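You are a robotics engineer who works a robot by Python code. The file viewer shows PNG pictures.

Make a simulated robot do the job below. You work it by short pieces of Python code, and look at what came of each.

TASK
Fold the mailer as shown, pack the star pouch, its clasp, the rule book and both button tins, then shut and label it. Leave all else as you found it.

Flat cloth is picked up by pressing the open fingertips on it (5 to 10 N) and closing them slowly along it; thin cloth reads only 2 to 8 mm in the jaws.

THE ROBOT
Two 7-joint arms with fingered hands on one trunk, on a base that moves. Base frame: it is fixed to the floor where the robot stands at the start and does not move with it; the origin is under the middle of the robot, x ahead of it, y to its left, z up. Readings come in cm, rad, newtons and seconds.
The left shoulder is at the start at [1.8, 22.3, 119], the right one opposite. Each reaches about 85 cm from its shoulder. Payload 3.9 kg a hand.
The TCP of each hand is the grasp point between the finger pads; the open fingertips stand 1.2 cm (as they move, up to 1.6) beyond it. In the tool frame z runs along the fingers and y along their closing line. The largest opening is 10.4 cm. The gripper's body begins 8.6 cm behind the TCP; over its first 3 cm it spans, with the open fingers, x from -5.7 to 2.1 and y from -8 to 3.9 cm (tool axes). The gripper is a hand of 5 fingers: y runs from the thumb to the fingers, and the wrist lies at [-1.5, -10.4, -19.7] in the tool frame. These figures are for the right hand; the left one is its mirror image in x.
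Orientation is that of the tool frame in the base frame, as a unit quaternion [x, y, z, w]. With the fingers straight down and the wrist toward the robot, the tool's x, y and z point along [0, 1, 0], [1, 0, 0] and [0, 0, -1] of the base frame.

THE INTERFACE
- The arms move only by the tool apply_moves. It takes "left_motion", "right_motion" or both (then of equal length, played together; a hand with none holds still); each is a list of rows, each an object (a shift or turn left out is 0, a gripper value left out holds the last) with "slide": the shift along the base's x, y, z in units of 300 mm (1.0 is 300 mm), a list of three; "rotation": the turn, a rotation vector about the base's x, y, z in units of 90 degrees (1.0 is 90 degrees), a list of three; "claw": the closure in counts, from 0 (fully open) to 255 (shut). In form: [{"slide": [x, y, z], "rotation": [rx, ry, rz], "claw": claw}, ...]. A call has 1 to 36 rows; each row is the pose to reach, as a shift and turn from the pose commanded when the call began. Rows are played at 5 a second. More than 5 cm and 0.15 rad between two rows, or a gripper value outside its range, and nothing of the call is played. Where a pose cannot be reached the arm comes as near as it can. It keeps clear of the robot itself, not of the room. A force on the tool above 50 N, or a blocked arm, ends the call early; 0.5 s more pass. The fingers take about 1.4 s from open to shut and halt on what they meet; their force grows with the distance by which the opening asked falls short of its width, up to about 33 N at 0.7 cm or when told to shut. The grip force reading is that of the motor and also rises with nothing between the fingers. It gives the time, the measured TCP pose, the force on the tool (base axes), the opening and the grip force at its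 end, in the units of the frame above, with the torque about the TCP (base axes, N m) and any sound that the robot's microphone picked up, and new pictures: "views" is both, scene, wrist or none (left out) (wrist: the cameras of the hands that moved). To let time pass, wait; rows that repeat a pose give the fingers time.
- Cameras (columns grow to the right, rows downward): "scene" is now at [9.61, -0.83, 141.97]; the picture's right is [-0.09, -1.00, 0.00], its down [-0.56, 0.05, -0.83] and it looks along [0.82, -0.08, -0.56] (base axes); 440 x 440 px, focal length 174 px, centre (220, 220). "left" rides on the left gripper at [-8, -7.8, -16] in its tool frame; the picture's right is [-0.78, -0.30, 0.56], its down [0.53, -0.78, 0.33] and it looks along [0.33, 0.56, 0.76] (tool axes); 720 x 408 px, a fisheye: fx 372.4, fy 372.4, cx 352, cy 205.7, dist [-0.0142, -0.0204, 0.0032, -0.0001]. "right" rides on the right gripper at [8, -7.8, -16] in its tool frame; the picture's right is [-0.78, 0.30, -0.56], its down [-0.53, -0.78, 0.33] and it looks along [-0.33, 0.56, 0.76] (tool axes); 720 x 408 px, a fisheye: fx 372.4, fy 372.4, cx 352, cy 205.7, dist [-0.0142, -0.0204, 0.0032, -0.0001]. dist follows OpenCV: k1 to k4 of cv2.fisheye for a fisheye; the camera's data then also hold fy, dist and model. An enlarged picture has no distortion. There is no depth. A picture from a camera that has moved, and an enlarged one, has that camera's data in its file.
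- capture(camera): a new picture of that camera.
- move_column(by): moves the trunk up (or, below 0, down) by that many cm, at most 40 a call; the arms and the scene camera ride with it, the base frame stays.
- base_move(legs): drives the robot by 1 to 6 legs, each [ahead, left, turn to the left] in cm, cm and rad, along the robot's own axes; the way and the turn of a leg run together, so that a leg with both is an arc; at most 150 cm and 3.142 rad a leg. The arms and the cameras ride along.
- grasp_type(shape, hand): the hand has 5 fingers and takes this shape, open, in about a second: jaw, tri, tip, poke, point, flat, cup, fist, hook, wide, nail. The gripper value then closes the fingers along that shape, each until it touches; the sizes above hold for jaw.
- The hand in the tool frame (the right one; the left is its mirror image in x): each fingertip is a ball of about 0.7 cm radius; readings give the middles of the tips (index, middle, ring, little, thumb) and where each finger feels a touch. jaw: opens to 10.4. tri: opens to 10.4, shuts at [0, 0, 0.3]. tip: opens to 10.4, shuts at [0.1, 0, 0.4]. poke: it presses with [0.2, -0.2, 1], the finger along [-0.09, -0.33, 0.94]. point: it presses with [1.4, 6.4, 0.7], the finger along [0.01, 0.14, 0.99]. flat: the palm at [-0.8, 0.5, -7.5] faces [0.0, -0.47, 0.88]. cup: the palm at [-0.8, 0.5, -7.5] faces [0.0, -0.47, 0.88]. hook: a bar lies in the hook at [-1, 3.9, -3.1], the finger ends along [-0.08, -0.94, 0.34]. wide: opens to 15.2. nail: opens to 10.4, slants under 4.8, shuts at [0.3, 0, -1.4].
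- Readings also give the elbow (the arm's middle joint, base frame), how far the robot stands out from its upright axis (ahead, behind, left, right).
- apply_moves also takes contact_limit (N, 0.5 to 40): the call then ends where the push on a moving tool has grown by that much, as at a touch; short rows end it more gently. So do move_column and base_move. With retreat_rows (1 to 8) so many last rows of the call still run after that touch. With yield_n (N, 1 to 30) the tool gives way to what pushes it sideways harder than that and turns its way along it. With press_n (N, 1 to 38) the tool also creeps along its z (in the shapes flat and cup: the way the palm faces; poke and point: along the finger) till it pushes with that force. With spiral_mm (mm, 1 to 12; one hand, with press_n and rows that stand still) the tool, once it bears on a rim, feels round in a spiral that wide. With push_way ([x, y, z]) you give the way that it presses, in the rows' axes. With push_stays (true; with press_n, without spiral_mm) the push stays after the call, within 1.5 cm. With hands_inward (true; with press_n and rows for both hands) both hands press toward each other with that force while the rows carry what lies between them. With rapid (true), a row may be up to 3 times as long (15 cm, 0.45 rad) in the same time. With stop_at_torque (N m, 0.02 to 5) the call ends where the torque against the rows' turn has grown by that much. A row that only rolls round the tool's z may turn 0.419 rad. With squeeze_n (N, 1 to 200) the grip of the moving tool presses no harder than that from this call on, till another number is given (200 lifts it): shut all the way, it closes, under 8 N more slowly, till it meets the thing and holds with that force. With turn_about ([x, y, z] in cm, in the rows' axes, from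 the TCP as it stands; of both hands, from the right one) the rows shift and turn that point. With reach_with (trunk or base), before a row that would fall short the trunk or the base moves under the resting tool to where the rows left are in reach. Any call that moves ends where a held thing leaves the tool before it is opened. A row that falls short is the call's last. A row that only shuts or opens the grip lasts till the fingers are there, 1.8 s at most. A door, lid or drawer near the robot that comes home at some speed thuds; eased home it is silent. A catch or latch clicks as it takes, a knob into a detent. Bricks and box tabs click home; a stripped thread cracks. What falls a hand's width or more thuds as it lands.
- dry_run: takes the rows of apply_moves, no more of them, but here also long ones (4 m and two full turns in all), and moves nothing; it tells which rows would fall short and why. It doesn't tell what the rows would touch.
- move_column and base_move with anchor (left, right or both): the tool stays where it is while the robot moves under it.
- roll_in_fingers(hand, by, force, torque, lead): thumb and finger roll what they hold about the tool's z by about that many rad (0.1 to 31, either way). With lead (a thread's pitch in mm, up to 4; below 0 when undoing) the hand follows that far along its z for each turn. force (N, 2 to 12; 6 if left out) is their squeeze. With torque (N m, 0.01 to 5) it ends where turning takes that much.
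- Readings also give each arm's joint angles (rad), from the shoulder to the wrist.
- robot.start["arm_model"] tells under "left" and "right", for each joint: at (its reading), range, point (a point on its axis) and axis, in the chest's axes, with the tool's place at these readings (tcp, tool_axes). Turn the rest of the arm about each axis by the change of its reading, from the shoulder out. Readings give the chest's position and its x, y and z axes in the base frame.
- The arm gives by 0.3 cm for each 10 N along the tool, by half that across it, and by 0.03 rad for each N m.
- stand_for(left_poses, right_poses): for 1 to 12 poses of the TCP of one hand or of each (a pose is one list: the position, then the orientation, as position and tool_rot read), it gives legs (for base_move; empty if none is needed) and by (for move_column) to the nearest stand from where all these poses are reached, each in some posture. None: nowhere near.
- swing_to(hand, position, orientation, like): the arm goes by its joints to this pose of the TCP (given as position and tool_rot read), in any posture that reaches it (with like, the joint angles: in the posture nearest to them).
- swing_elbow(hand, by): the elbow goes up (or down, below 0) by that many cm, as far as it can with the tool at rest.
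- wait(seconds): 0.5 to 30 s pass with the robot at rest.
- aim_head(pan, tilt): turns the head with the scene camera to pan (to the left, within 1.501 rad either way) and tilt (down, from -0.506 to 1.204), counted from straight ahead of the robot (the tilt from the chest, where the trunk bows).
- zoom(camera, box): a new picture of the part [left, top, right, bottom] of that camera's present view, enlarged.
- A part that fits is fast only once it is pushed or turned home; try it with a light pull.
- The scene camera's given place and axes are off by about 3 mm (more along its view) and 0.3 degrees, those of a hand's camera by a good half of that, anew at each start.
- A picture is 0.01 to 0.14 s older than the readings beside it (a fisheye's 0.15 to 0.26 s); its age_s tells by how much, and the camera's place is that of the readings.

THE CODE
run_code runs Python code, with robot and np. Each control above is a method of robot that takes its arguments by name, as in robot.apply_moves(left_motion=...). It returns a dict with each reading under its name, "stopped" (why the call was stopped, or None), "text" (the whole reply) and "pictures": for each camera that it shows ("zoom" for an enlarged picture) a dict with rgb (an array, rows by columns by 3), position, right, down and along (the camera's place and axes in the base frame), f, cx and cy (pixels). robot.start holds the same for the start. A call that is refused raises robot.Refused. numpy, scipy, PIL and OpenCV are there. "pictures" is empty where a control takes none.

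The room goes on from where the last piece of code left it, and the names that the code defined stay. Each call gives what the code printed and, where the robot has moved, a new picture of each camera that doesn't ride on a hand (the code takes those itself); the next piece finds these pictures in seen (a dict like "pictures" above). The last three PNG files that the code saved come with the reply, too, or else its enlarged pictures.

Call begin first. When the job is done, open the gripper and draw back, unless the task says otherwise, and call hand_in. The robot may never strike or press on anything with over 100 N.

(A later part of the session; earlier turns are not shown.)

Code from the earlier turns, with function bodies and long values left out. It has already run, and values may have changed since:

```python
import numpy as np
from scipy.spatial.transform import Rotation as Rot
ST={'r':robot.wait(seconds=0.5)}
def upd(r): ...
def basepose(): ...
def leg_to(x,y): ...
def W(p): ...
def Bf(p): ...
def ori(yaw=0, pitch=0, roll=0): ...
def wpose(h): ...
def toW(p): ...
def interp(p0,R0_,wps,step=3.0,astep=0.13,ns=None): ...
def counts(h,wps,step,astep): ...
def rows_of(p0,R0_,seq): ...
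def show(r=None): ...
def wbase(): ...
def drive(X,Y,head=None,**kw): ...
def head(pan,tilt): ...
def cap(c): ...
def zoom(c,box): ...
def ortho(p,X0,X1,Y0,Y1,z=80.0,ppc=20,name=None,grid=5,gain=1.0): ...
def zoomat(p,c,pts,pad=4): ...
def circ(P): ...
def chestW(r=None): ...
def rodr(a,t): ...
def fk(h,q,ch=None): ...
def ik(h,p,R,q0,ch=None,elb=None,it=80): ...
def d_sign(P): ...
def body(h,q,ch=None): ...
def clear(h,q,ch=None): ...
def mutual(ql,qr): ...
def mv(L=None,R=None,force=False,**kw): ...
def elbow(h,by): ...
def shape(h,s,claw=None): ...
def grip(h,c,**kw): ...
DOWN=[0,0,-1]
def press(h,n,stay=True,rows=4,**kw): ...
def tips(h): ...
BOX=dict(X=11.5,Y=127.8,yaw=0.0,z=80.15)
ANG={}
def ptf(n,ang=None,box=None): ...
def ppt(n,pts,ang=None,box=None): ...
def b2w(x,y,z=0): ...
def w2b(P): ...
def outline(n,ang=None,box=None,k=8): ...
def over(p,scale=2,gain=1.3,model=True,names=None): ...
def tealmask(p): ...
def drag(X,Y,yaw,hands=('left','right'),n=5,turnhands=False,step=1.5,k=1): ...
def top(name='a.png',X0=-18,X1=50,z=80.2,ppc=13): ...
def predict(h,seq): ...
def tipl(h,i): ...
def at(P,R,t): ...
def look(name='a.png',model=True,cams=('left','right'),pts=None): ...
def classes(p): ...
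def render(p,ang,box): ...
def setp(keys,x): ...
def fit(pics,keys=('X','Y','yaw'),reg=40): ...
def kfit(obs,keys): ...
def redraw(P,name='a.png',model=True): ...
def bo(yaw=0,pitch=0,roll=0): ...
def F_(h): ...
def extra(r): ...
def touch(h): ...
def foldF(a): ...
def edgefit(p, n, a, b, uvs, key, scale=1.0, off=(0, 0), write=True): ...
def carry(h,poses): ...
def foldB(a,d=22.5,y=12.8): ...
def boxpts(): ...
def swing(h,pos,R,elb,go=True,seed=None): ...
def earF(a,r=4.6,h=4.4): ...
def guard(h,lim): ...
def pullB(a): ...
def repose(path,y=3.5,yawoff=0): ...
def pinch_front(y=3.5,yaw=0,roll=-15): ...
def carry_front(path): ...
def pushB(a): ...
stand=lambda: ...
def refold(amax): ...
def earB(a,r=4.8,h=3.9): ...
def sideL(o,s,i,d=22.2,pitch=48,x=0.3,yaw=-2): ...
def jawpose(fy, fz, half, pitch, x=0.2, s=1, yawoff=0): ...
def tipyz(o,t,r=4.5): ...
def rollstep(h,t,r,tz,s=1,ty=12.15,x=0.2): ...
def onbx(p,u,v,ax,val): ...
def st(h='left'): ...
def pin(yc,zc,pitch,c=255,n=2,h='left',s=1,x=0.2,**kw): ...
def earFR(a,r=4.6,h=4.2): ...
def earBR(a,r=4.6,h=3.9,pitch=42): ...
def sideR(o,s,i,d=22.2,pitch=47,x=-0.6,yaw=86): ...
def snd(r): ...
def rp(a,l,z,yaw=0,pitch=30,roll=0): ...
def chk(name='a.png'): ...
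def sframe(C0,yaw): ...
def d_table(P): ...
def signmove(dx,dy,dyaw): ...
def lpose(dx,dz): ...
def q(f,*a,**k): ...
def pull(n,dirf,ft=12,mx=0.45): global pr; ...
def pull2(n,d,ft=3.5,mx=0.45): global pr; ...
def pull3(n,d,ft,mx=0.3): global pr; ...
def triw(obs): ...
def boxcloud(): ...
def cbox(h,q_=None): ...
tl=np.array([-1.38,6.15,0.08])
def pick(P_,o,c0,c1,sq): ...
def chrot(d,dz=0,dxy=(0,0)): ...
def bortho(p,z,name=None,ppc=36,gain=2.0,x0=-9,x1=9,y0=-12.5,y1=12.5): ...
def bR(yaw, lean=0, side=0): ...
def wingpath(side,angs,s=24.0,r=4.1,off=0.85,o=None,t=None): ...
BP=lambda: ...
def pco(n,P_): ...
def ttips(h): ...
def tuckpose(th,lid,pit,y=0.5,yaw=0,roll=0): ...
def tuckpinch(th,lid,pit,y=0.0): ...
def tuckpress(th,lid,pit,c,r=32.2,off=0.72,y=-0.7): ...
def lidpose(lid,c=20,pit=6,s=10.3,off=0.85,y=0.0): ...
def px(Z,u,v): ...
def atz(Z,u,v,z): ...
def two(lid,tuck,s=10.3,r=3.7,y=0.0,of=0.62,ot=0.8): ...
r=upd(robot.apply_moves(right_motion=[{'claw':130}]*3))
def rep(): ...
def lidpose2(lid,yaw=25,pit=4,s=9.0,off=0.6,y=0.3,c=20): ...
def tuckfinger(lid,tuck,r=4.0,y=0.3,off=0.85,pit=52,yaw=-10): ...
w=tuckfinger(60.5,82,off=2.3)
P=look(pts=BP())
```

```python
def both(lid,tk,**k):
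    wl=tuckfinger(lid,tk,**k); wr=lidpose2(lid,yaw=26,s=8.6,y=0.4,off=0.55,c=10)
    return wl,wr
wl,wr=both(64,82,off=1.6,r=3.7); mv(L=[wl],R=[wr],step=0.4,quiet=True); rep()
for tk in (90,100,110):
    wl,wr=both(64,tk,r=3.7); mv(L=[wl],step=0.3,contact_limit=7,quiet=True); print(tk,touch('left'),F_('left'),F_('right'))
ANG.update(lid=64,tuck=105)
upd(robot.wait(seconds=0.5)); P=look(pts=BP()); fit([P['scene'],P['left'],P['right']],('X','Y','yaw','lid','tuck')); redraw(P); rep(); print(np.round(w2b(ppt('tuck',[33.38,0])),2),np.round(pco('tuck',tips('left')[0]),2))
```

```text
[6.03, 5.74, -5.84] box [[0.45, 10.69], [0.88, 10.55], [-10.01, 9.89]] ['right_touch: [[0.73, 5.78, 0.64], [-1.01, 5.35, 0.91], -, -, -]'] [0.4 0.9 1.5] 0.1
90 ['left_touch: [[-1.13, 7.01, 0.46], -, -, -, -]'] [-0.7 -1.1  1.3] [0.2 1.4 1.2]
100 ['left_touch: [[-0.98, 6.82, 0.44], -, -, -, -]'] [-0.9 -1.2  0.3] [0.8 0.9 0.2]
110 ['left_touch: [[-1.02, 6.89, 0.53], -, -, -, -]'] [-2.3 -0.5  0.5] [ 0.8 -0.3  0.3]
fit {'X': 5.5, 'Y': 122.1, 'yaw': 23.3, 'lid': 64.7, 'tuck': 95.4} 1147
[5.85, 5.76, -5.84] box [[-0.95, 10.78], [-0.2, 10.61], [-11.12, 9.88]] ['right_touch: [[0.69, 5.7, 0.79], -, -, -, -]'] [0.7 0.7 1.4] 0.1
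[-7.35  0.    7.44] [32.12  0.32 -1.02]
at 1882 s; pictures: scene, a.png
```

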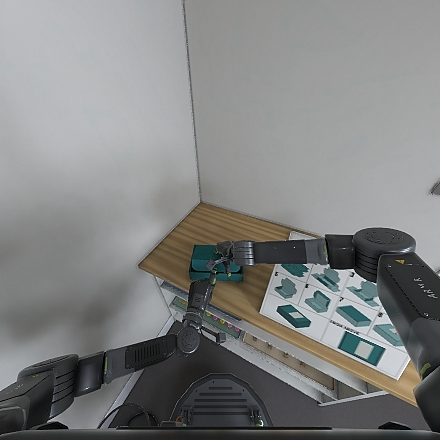

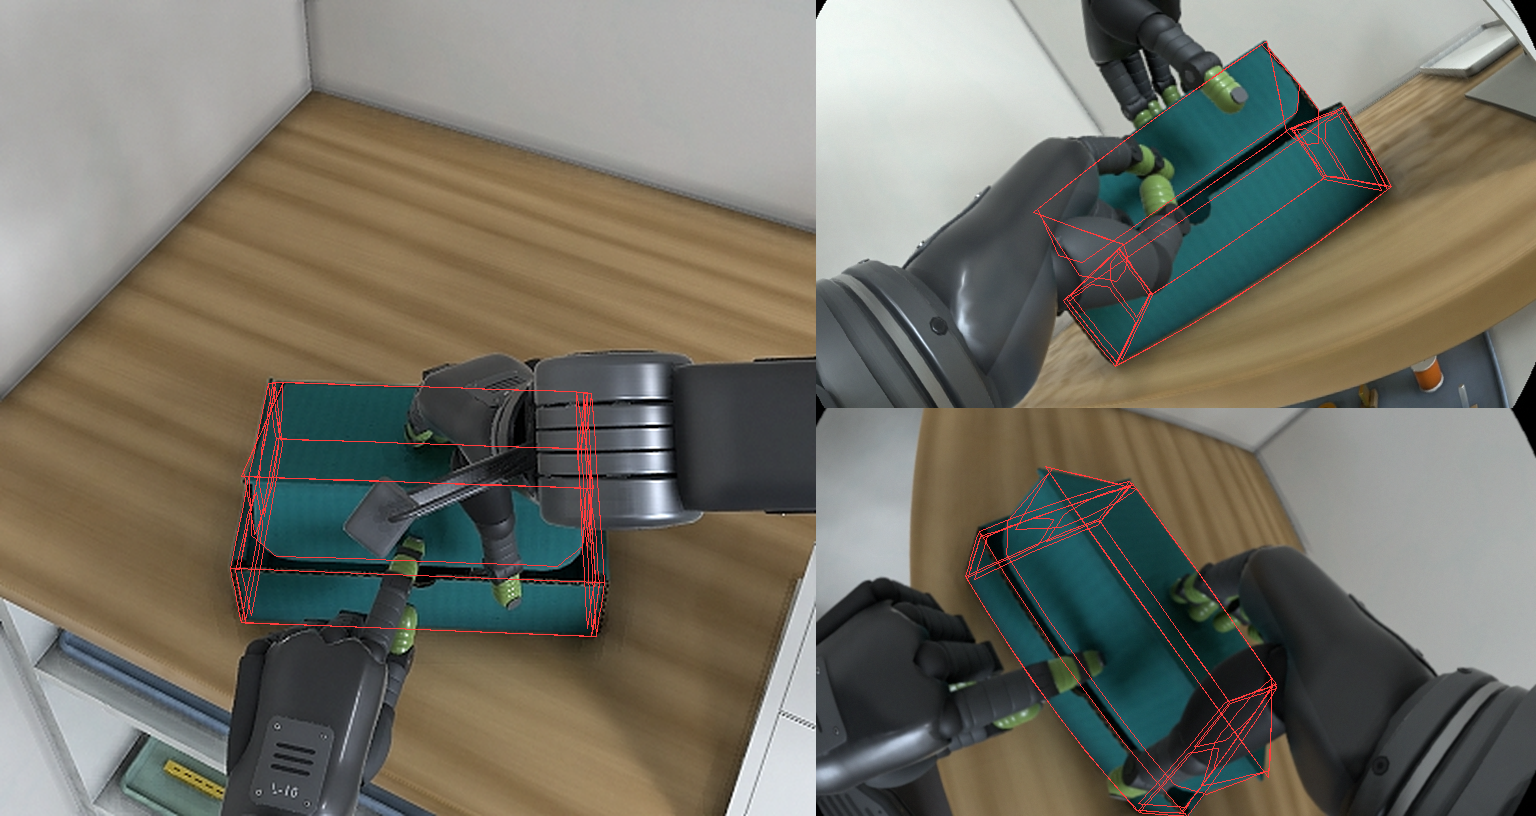

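```python
ol=bo(-10,45,0)
w0=tuckfinger(64.5,82,r=3.0,off=1.4)
w1=at(ppt('tuck',[27.3,2.0,-1.6],dict(ANG,tuck=82)),ol,tl)
w2=at(ppt('lid',[26.9,2.0,-1.6]),ol,tl); w3=at(ppt('lid',[26.7,2.0,-0.7]),ol,tl)
mv(L=[w0,w1,w2,w3],step=0.5,quiet=True); print(touch('left'),F_('left'),mutual(ST['r']['left_joint angles'],ST['r']['right_joint angles']))
up_=lidpose2(64.5,yaw=24,pit=-12,s=7,off=2.2,c=10,y=0.2); dn=lidpose2(64.5,yaw=24,pit=-16,s=5.4,off=1.5,c=10,y=0.2); dn2=lidpose2(64.5,yaw=24,pit=-16,s=5.4,off=0.65,c=10,y=0.2)
mv(R=[lidpose2(64.5,yaw=26,s=9.3,off=2.2,c=10),up_,dn,dn2],dry=True)
mv(R=[lidpose2(64.5,yaw=26,s=9.3,off=2.2,c=10),up_,dn],step=0.6,astep=3,quiet=True); rep()
ANG['tuck']=83
upd(robot.wait(seconds=0.5)); P=look(pts=BP()); fit([P['scene'],P['left'],P['right']],('X','Y','yaw','lid','tuck')); redraw(P); print([np.round(pco('lid',t),2).tolist() for t in tips('right')],np.round(pco('tuck',tips('right')[4]),2))
```

```text
[] [-0.7  0.7  0.1] (5.7, 'Lhand-Rcam')
pred right (8.4, 'fore-sign') err 0.0 elb [ -3.  86. 123.] [ 1.44  0.21 -1.84  1.18  1.31 -0.96  0.73]
mutual (8.2, 'Lhand-Rcam')
every row is in reach
right fingertips at the last pose, as now bent (base frame): [[119.1, 34.6, 89.2], [118.2, 33.1, 89.2], [117.7, 31.5, 89.5], [117.2, 30.2, 91.3], [108.5, 38.3, 92.5]]
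[5.19, 5.76, -5.84] box [[2.86, 9.82], [4.11, 9.78], [-6.54, 13.05]] ['right_touch: [-, -, -, -, [-0.2, -5.29, 0.51]]'] [-0.4 -0.7 -0.1] 0.1
fit {'X': 5.5, 'Y': 122.0, 'yaw': 23.3, 'lid': 63.3, 'tuck': 80.9} 1074
[[19.33, -0.01, -1.17], [18.2, -1.36, -1.71], [17.63, -2.78, -2.32], [17.99, -4.22, -4.22], [29.16, -4.83, 0.31]] [28.47 -4.83 -1.11]
at 1890 s; pictures: scene, a.png
```

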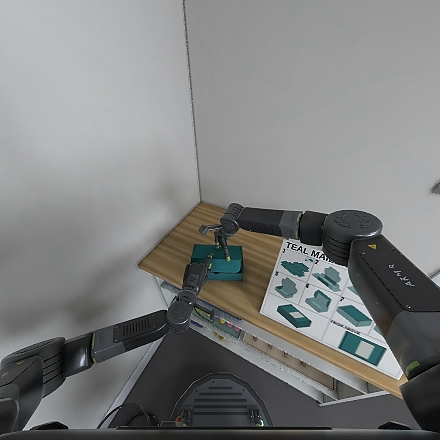

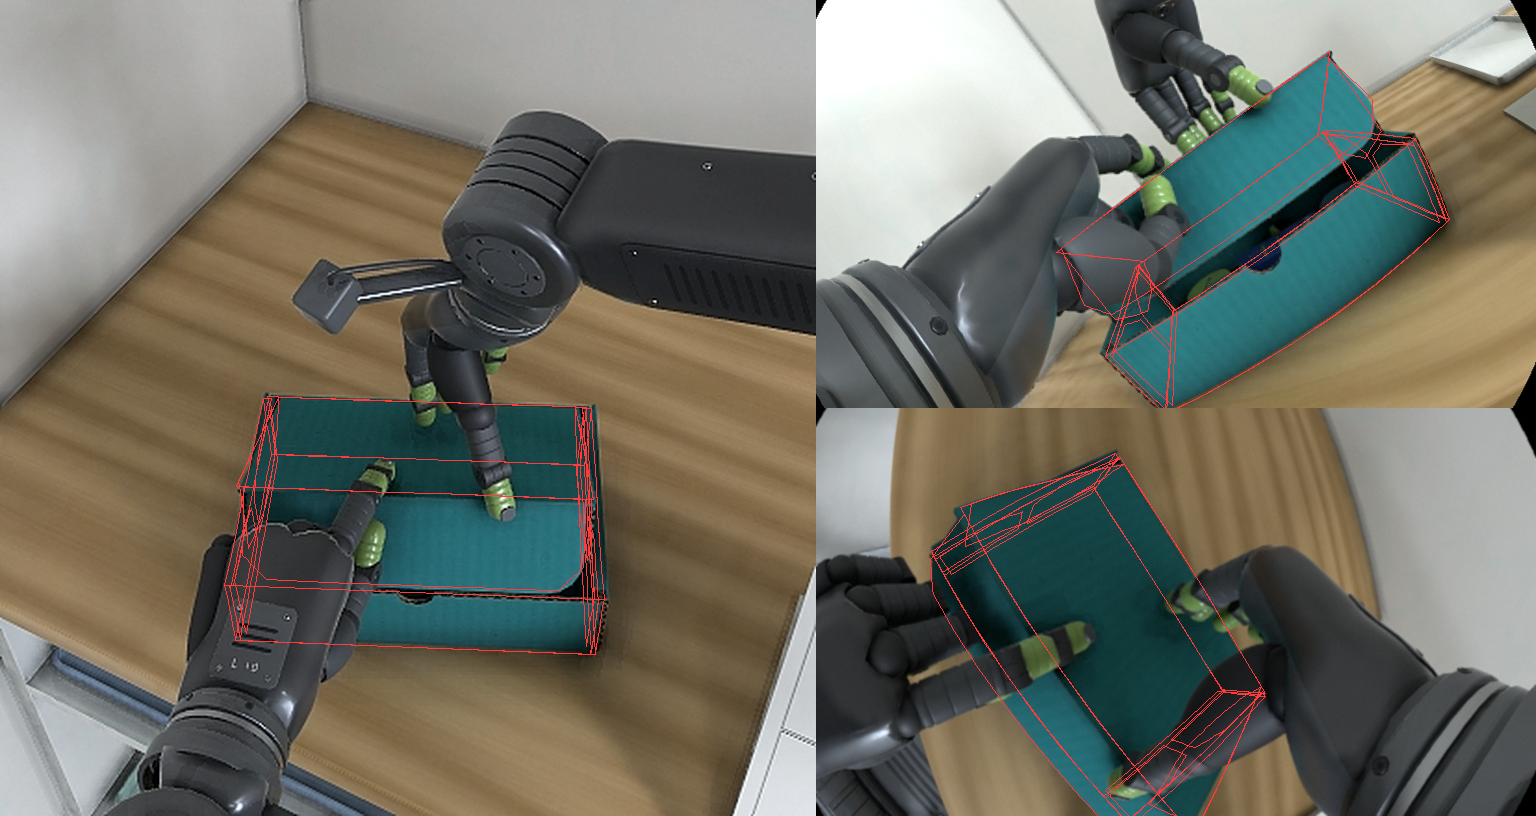

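```python
def span(lid,yaw=6,zf=4.9,y=1.6,ot=0.75,gap=0.0):
    # index ball behind back wall, thumb ball on the lid
    f=b2w(7.56+0.75+gap,y,zf); ti=np.array([0.6,5.72,0.35]); tt=np.array([0,-5.8,0.25]); best=None
    for pit in np.arange(-45,-5,0.25):
        p_,R_=at(f,bo(yaw,pit,0),ti); T=ptf('lid',dict(ANG,lid=lid)); u=np.linalg.solve(T[:3,:3],p_+R_.apply(tt)-T[:3,3])
        if best is None or abs(u[2]+ot)<best[0]: best=(abs(u[2]+ot),p_,R_,pit,u)
    return best[1:]
for yaw in (5,15,25):
    p_,R_,pit,u=span(64,yaw); print(yaw,pit,np.round(u,1))
    mv(R=[(p_+[0,0,4.5],R_),(p_,R_)],dry=True)
```

```text
5 -33.5 [23.6  0.2 -0.7]
pred right (9.2, 'fore-sign') err 3.1 elb [ -9.  97. 119.] [ 1.35 -0.16 -1.83  0.39  1.66 -1.16  0.54]
mutual (12.4, 'Lhand-Rcam')
right hand would fall short: row 4, 5, 6 (row 4: the arm is stretched; short by 1.6 cm and 0.105 rad; the last pose is in reach with the trunk moved by -15.0 cm; with reach_with the robot looks for a place from which the rows are in reach)
right fingertips at the last pose, as now bent (base frame): [[123.1, 32.1, 85.2], [122.4, 30.5, 85.1], [121.4, 29.1, 85.4], [120.8, 27.6, 87.0], [116.0, 37.7, 91.6]]
15 -32.5 [23.3 -1.5 -0.7]
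pred right (9.4, 'fore-sign') err 3.3 elb [-12. 100. 118.] [ 1.3  -0.31 -1.75  0.05  1.66 -1.2   0.16]
mutual (11.2, 'Lhand-Rcam')
right hand would fall short: row 3, 4, 5 (row 3: the arm is stretched; short by 1.5 cm and 0.087 rad; the last pose is in reach with the trunk moved by -15.0 cm; with reach_with the robot looks for a place from which the rows are in reach)
right fingertips at the last pose, as now bent (base frame): [[123.1, 32.0, 85.2], [122.6, 30.3, 85.1], [121.9, 28.8, 85.4], [121.6, 27.2, 87.0], [115.0, 36.3, 91.4]]
25 -31.0 [22.7 -3.1 -0.7]
pred right (9.2, 'fore-sign') err 3.1 elb [-12. 100. 118.] [ 1.3  -0.3  -1.75  0.05  1.67 -1.18 -0.02]
mutual (10.1, 'Lhand-Rcam')
right hand would fall short: row 3, 4, 5 (row 3: the arm is stretched; short by 1.5 cm and 0.07 rad; the last pose is in reach with the trunk moved by -15.0 cm; with reach_with the robot looks for a place from which the rows are in reach)
right fingertips at the last pose, as now bent (base frame): [[123.0, 31.9, 85.2], [122.9, 30.2, 85.1], [122.4, 28.5, 85.4], [122.4, 26.9, 87.1], [114.2, 34.8, 91.2]]
at 1890 s; pictures: scene
```

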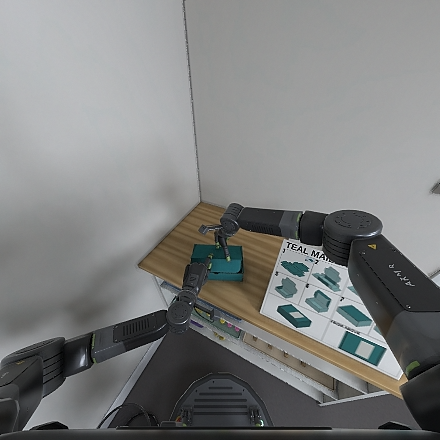

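```python
p,R=wpose('right'); mv(R=[(p+[0,0,2],R)],step=1,quiet=True)
r=drive(-39.3,97.6,None,anchor='both'); print(clear('left',r['left_joint angles']),clear('right',r['right_joint angles']))
upd(robot.wait(seconds=0.5)); P=look(pts=BP()); fit([P['scene'],P['left'],P['right']],('X','Y','yaw','lid','tuck')); redraw(P)
for yaw in (6,):
    p_,R_,pit,u=span(64,yaw); print(yaw,pit,np.round(u,1))
    mv(R=[(p_+[0,0,4.5],R_),(p_,R_)],dry=True)
```

```text
base [-39.17  97.41  25.82]
L [ -3.54 122.74  88.24] ypr [13. 45. -0.] F [0.1 0.6 0.6] gap 0.01 g 0.1 elb [-46. 139. 102.]
R [  5.13 119.32  93.85] ypr [ 48. -16.   0.] F [-1.3  0.6 -0.5] gap 9.54 g 0.0 elb [  3.  86. 124.]
(10.5, 'hand-table') (9.2, 'fore-sign')
fit {'X': 5.5, 'Y': 122.0, 'yaw': 23.3, 'lid': 62.7, 'tuck': 81.5} 1008
6 -33.5 [23.6  0.  -0.8]
pred right (9.3, 'fore-sign') err 0.0 elb [ -6. 100. 119.] [ 1.3  -0.27 -1.74  0.26  1.57 -1.24  0.49]
mutual (14.8, 'Lhand-Rcam')
every row is in reach
right fingertips at the last pose, as now bent (base frame): [[123.0, 32.0, 85.2], [122.3, 30.4, 85.0], [121.3, 29.0, 85.4], [121.0, 27.3, 87.0], [115.8, 37.4, 91.5]]
at 1895 s; pictures: scene, a.png
```

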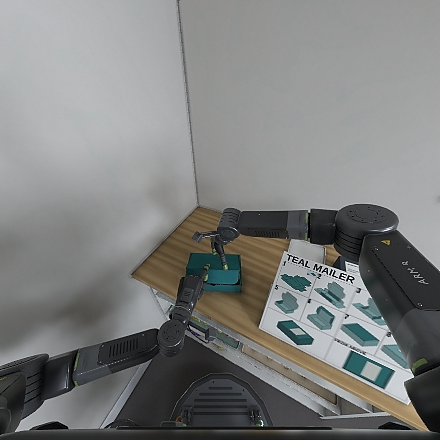

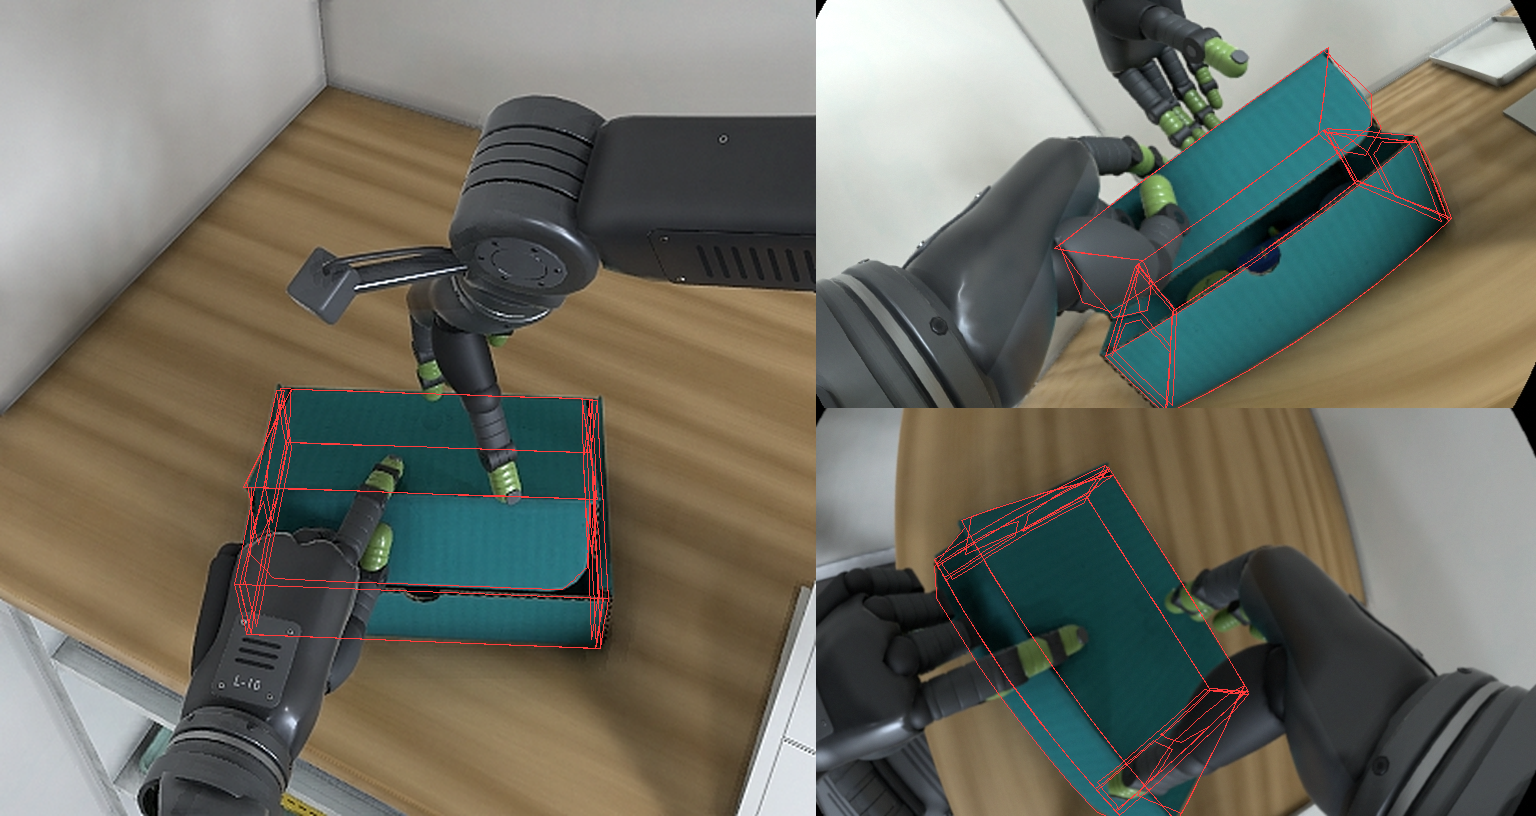

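```python
p_,R_,pit,u=span(63,6,zf=5.1,gap=0.3,y=1.4)
mv(R=[(p_+[0,0,4.5],R_)],step=1,astep=3,quiet=True)
mv(R=[(p_,R_)],step=0.5,contact_limit=4,quiet=True); rep()
w2=at(ppt('lid',[27.0,2.0,-1.8]),ol,tl); w1=at(ppt('tuck',[27.5,1.5,-1.9],dict(ANG,tuck=82)),ol,tl)
mv(L=[w2,w1,tuckfinger(63,82,r=3.7,off=1.6,y=0.2)],step=0.6,quiet=True); rep()
for tk in (92,102,112):
    mv(L=[tuckfinger(63.5,tk,r=3.7,y=0.2)],step=0.3,contact_limit=7,quiet=True); print(tk,touch('left'),F_('left'),F_('right'))
ANG.update(lid=64,tuck=105)
upd(robot.wait(seconds=0.5)); P=look(pts=BP()); fit([P['scene'],P['left'],P['right']],('X','Y','yaw','lid','tuck')); redraw(P); rep(); print(np.round(w2b(ppt('tuck',[33.38,0])),2),np.round(pco('tuck',tips('left')[0]),2))
```

```text
[5.19, 5.76, -5.78] box [[7.91, 5.34], [8.64, 5.15], [-1.06, 11.51]] [] [0.5 0.5 0.6] 0.0
[5.65, 5.76, -5.57] box [[8.21, 5.01], [8.53, 5.03], [-1.01, 11.25]] ['right_touch: [-, -, -, -, [0.16, -5.54, 0.92]]'] [-0.  -0.9  1.9] 0.1
92 ['left_touch: [[-1.11, 6.87, 0.48], -, -, -, -]'] [-2.4 -0.7  0.4] [ 0.4 -0.4  1.7]
102 ['left_touch: [[-0.97, 6.91, 0.47], -, -, -, -]'] [-1.6 -0.7  0.8] [0.2 1.4 0.4]
112 ['left_touch: [[-1.07, 6.98, 0.5], -, -, -, -]'] [-3.4 -0.9  1.5] [ 2.7  1.3 -0.4]
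fit {'X': 5.9, 'Y': 122.4, 'yaw': 23.5, 'lid': 63.1, 'tuck': 107.4} 1129
[5.55, 5.76, -5.37] box [[8.03, 5.21], [8.39, 5.11], [-1.03, 11.17]] ['right_touch: [[0.78, 5.15, 0.68], -, -, -, [0.06, -5.33, 1.0]]'] [2.3 0.8 0.5] 0.1
[-6.23  0.    7.54] [31.69 -0.11 -1.1 ]
at 1908 s; pictures: scene, a.png
```

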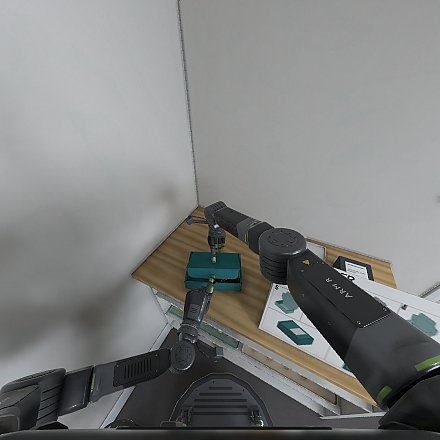

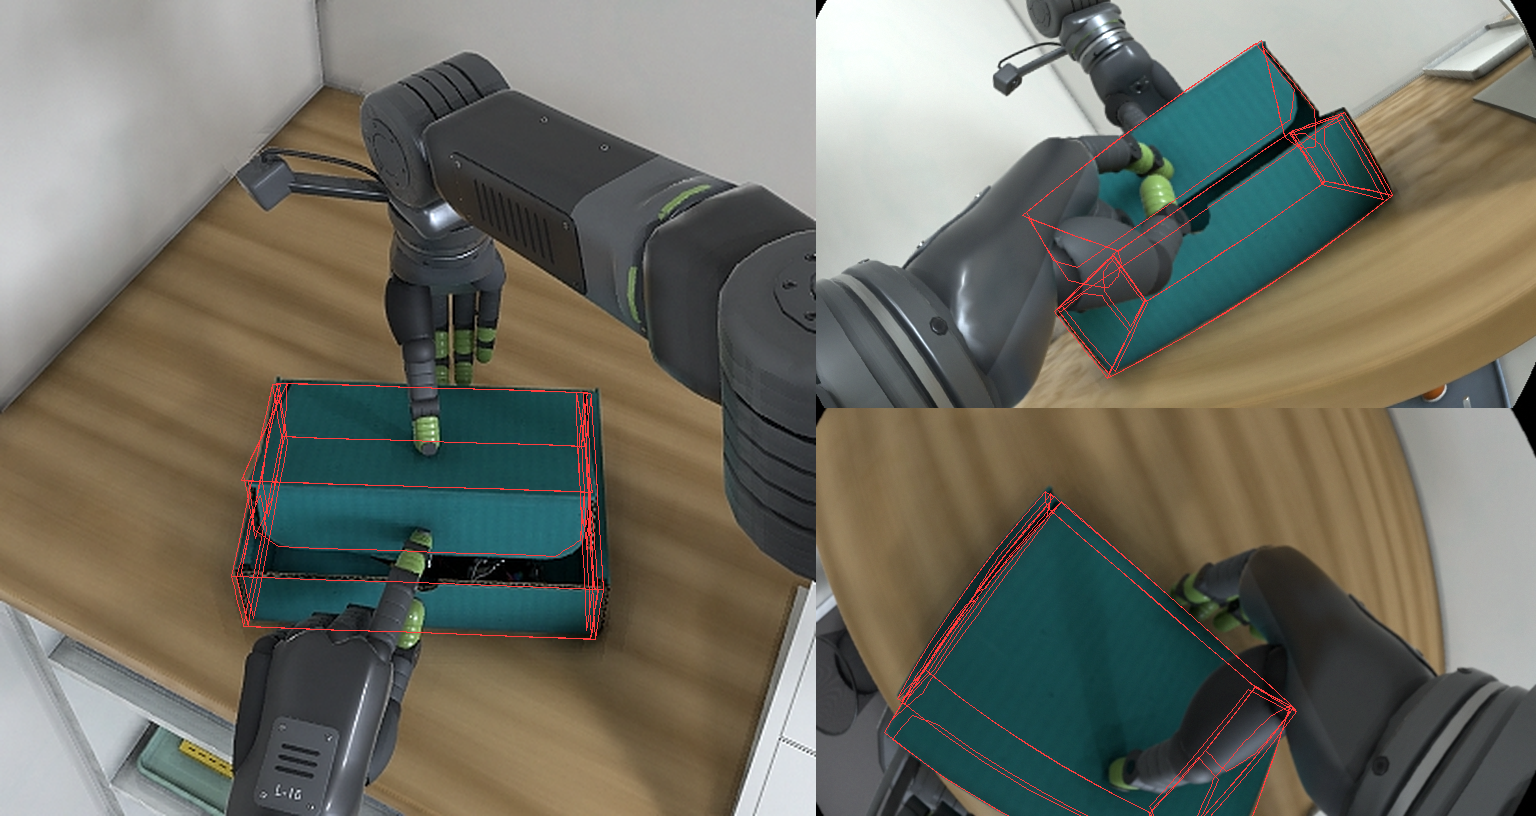

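```python
def rpitch(d):
    p,R=wpose('right'); c_=tips('right')[0]; ax=Rot.from_euler('z',BOX['yaw'],degrees=True).apply([0,-1,0]); Q=Rot.from_rotvec(ax*np.radians(d))
    return (c_+Q.apply(p-c_),Q*R)
mv(L=[tuckfinger(68,108,r=3.5,y=0,off=0.95),tuckfinger(73,106,r=3.4,y=0,off=0.95)],R=[rpitch(4.5),rpitch(9)],step=0.3,astep=1,contact_limit=6,quiet=True); print(touch('left'),F_('left')); rep()
ANG.update(lid=73,tuck=105)
upd(robot.wait(seconds=0.5)); P=look(pts=BP()); fit([P['scene'],P['left'],P['right']],('X','Y','yaw','lid')); redraw(P); print(np.round(w2b(ppt('tuck',[33.38,0])),2))
```

```text
['left_touch: [[-0.97, 6.96, 0.5], -, -, -, -]'] [-1.2 -1.7  0.2]
[5.83, 5.76, -5.37] box [[8.22, 5.36], [8.27, 5.3], [-1.95, 9.87]] ['right_touch: [[0.74, 5.31, 0.46], [-1.02, 5.25, 0.63], -, -, [0.15, -5.36, 0.89]]'] [3.5 1.1 0.4] 0.1
fit {'X': 6.0, 'Y': 122.4, 'yaw': 23.1, 'lid': 72.6} 888
[-6.5  -0.    5.24]
at 1913 s; pictures: scene, a.png
```

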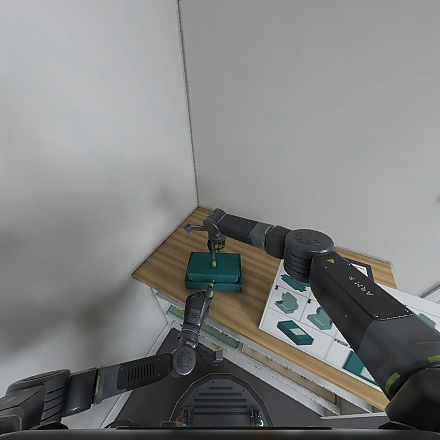

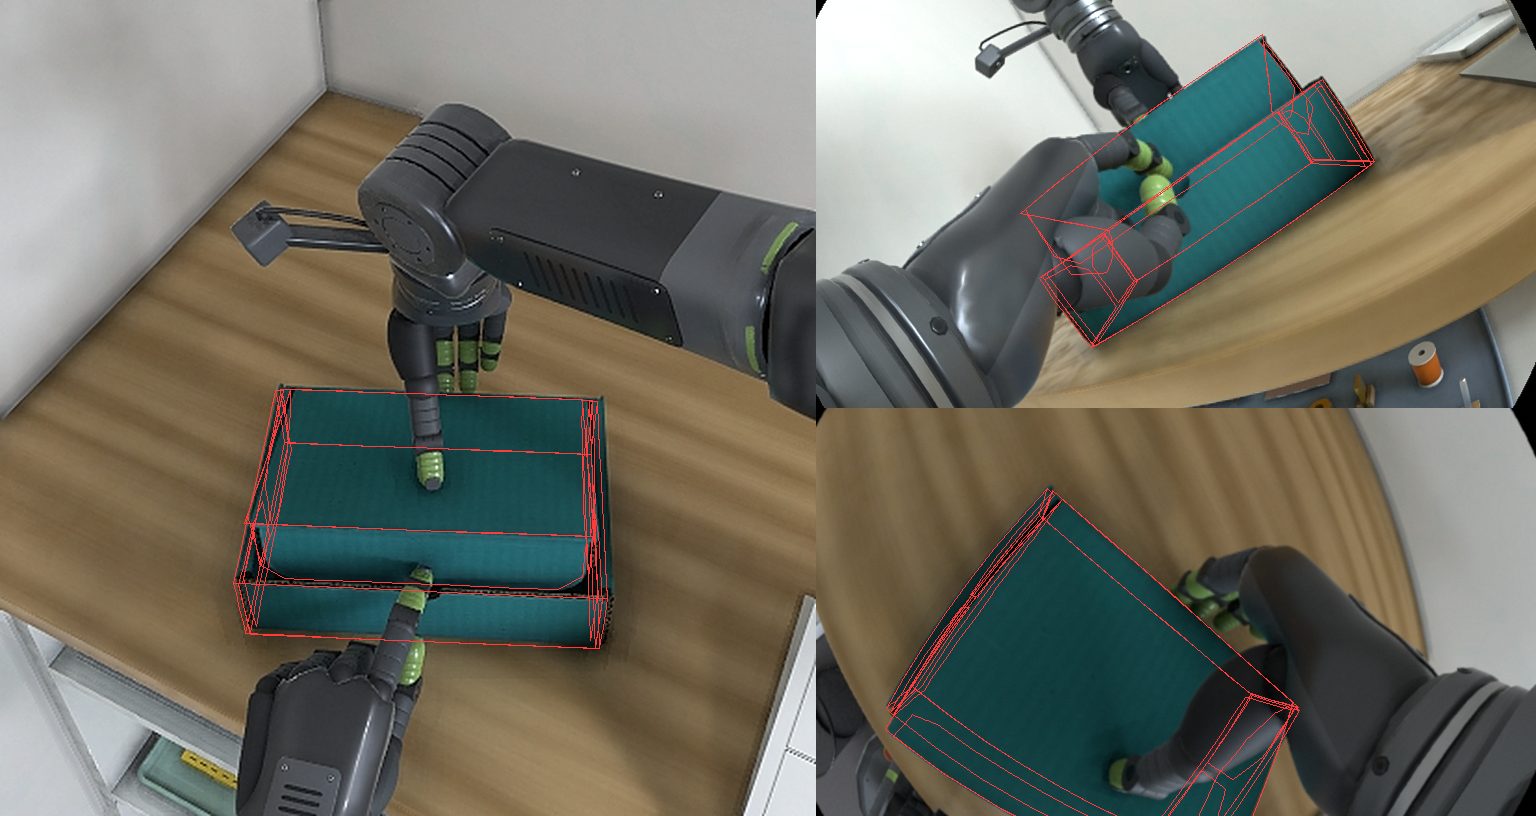

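```python
p,R=wpose('left'); bx=Rot.from_euler('z',BOX['yaw'],degrees=True)
mv(L=[(p+bx.apply([-1.5,0,0.7]),R)],step=0.4,quiet=True); rep()
ol=bo(-10,32,0)
mv(L=[at(b2w(-8.3,1.5,12),bo(-10,42,0),tl),at(ppt('lid',[26.9,1.5,-1.8]),ol,tl),at(ppt('lid',[26.9,1.0,-0.85]),ol,tl)],step=0.8,quiet=True); print(touch('left'),F_('left'),mutual(ST['r']['left_joint angles'],ST['r']['right_joint angles']))
p,R=wpose('right'); mv(R=[(p+bx.apply([0.7,0,0.5]),R),(p+bx.apply([0.7,-2,5]),R),(b2w(0,-10,22),bo(10,5,5))],step=1,quiet=True)
for a in (78,83,87,90):
    r=mv(L=[at(ppt('lid',[26.9,1.0,-0.85],dict(ANG,lid=a)),ol,tl)],step=0.3,contact_limit=8,quiet=True); print(a,touch('left'),F_('left'),np.round(w2b(tips('left')[0]),2),[ (k,v) for k,v in ST['r'].items() if 'sound' in k.lower()])
ANG.update(lid=90,tuck=90)
upd(robot.wait(seconds=0.5)); P=look(pts=BP(),model=False)
```

```text
[4.8, 5.74, -5.76] box [[6.99, 5.3], [8.16, 5.25], [-2.39, 9.99]] ['right_touch: [[0.64, 4.23, 0.82], -, -, -, [-0.05, -5.68, 0.92]]'] [2.  1.1 0.7] 0.0
[] [-0.8 -0.5  0.4] (11.2, 'Lhand-Rcam')
78 ['left_touch: [[-1.34, 5.98, 0.32], -, -, -, -]'] [1.2 0.5 2.1] [-5.4   0.91 10.12] []
83 ['left_touch: [[-1.39, 5.79, 0.37], -, -, -, -]'] [-1.   0.2  0.6] [-5.6   0.9   9.03] []
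87 ['left_touch: [[-1.4, 5.97, 0.47], -, -, -, -]'] [-0.3  0.1  1.6] [-5.55  1.06  7.95] []
90 ['left_touch: [[-1.46, 5.87, 0.47], -, -, -, -]'] [-1.  -0.1  1. ] [-5.88  1.04  7.13] []
at 1929 s; pictures: scene, a.png
```

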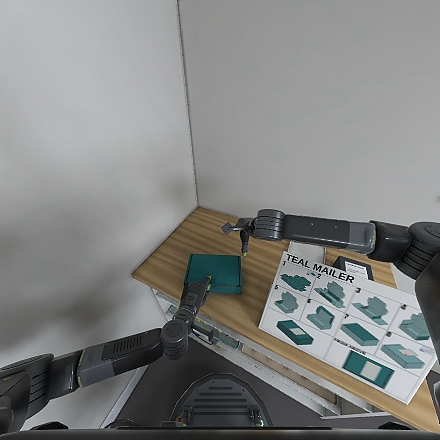

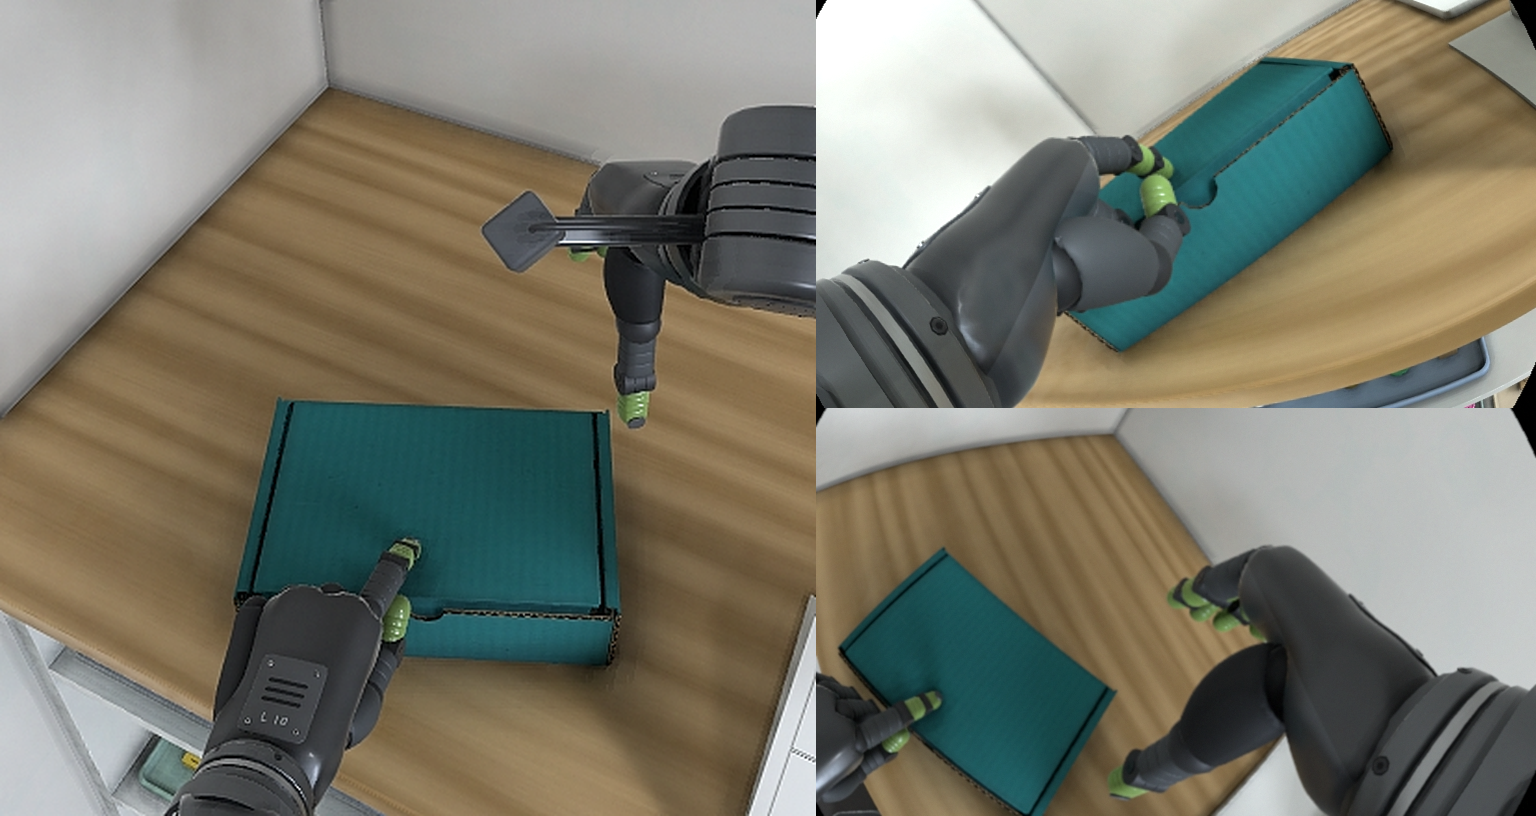

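```python
for i in range(4):
    p,R=wpose('left'); r=mv(L=[(p+[0,0,-0.2],R)],step=0.1,contact_limit=5,quiet=True); r2=upd(robot.wait(seconds=0.6)); print(touch('left'),F_('left'),np.round(w2b(tips('left')[0]),2)); extra(r2)
    if F_('left')[2]>4.5: break
print(ST['r']['text'][:1500])
P=look(pts=BP(),model=False)
```

```text
['left_touch: [[-1.36, 5.91, 0.5], -, -, -, -]'] [0.9 0.3 0.7] [-5.82  1.12  7.11]
['left_touch: [[-1.43, 6.01, 0.46], -, -, -, -]'] [ 0.6 -0.5  0.5] [-5.74  1.3   7.07]
['left_touch: [[-1.25, 5.91, 0.49], -, -, -, -]'] [0.8 0.5 0.4] [-5.71  1.21  6.62]
['left_touch: [[-1.34, 6.02, 0.49], -, -, -, -]'] [ 0.6 -0.   0.7] [-5.81  1.17  6.6 ]
time_s: 1935.6
left_position: [112.2, 46.51, 83.41]
left_tool_rot: [0.921, 0.275, 0.078, 0.265]
left_contact_force: [0.2, -0.6, 0.7]
left_mean force: [0.25, 0.34, 1.55]
left_wrist_torque: [-0.08, 0.01, 0.01]
left_finger_gap: 0.0
left_gripper_force: 0.1
left_shape: point
left_fingertips: [[-1.42, 6.27, -0.01], [0.94, -0.75, -5.75], [2.49, -0.97, -6.29], [3.63, -0.89, -6.67], [-1.73, 3.09, -2.72]]
left_touch: [[-1.34, 6.02, 0.49], -, -, -, -]
left_joint angles: [0.374, 0.625, -1.321, 1.89, 2.41, 0.995, -1.59]
left_elbow: [114.78, 90.95, 101.59]
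right_position: [109.65, 29.48, 102.12]
right_tool_rot: [0.892, 0.447, 0.06, 0.022]
right_contact_force: [0.5, 0.6, 0.5]
right_mean force: [-0.2, 0.2, 0.11]
right_wrist_torque: [-0.01, 0.01, 0.04]
right_finger_gap: 9.72
right_gripper_force: 0.0
right_shape: jaw
right_fingertips: [[0.58, 5.5, 0.42], [-1.23, 5.74, 0.33], [-2.8, 5.81, 0.03], [-4.19, 5.51, -1.84], [0.06, -5.84, 0.16]]
right_joint angles: [1.438, 0.637, -1.618, 1.895, 0.737, -1.154, 1.347]
right_elbow: [70.37, 21.63, 123.36]
trunk travel left (down, up): [-38.7, 0.5]
robot x, y, heading: [78.14, 70.12, -0.771]
stands out: [58.3, 30.4, 46.8, 46.5]
chest position: [76.29, 72.2, 127.3]
chest axes: [[0.7146, -0.6996, -0.0012], [0.6996, 0.7146, 0.0], [0.0009, -0.0009, 1.0]]
head pan, tilt: [0.0, 0.702]
stops so far: 2
at 1936 s; pictures: scene, a.png
```

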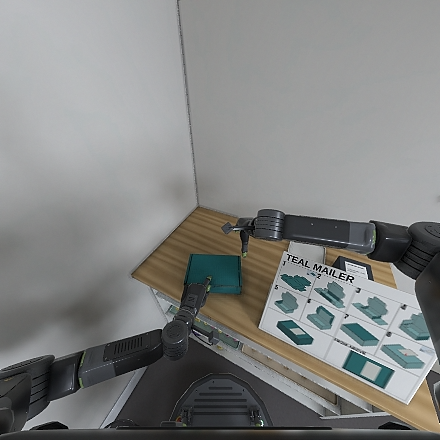

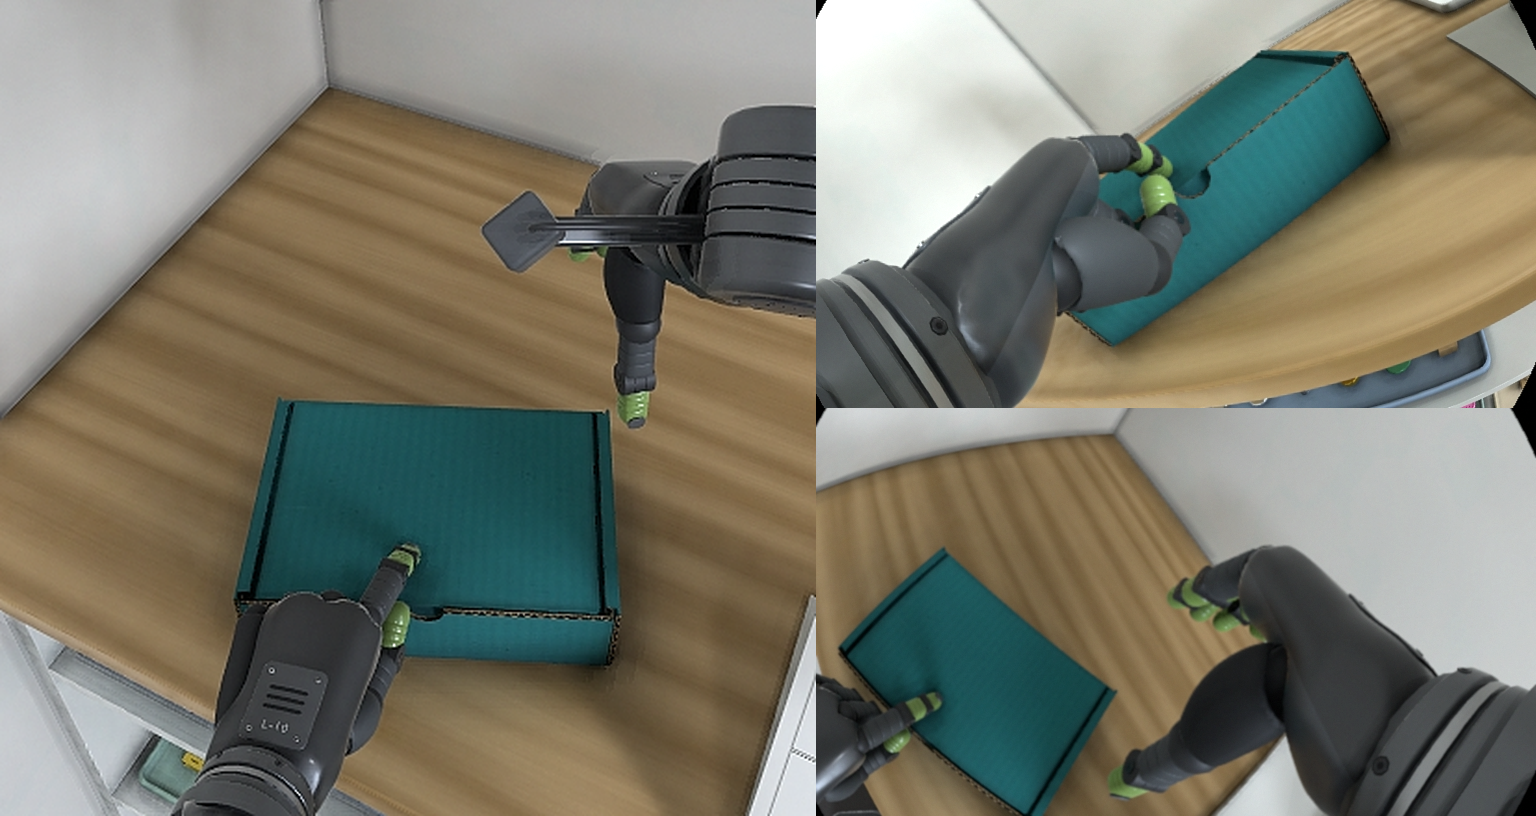

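```python
r=upd(robot.apply_moves(left_motion=[{}]*15,press_n=4,push_way=DOWN)); extra(r); print(touch('left'),r.get('left_mean force'),np.round(w2b(tips('left')[0]),2))
upd(robot.wait(seconds=2)); P0=cap('left')
p,R=wpose('left'); mv(L=[(p+[0,0,1.5],R)],step=0.2,quiet=True); r=upd(robot.wait(seconds=1)); print(touch('left'),r.get('left_mean force'))
mv(L=[(p+bx.apply([-8,1,2.5]),bo(-10,45,0))],step=1,quiet=True)
upd(robot.wait(seconds=2)); P=look(pts=BP(),model=False); fit([P['scene'],P['left'],P['right']],('X','Y','yaw','lid')); over(P0,2,1.4,False).save('b.png')
```

```text
['left_touch: [[-1.3, 5.99, 0.38], -, -, -, -]'] [0.25, 0.2, 3.14] [-5.89  1.09  6.32]
[] [0.08, -0.09, -0.27]
fit {'X': 5.0, 'Y': 121.7, 'yaw': 22.9, 'lid': 92.7} 496
at 1949 s; pictures: scene, a.png, b.png
```

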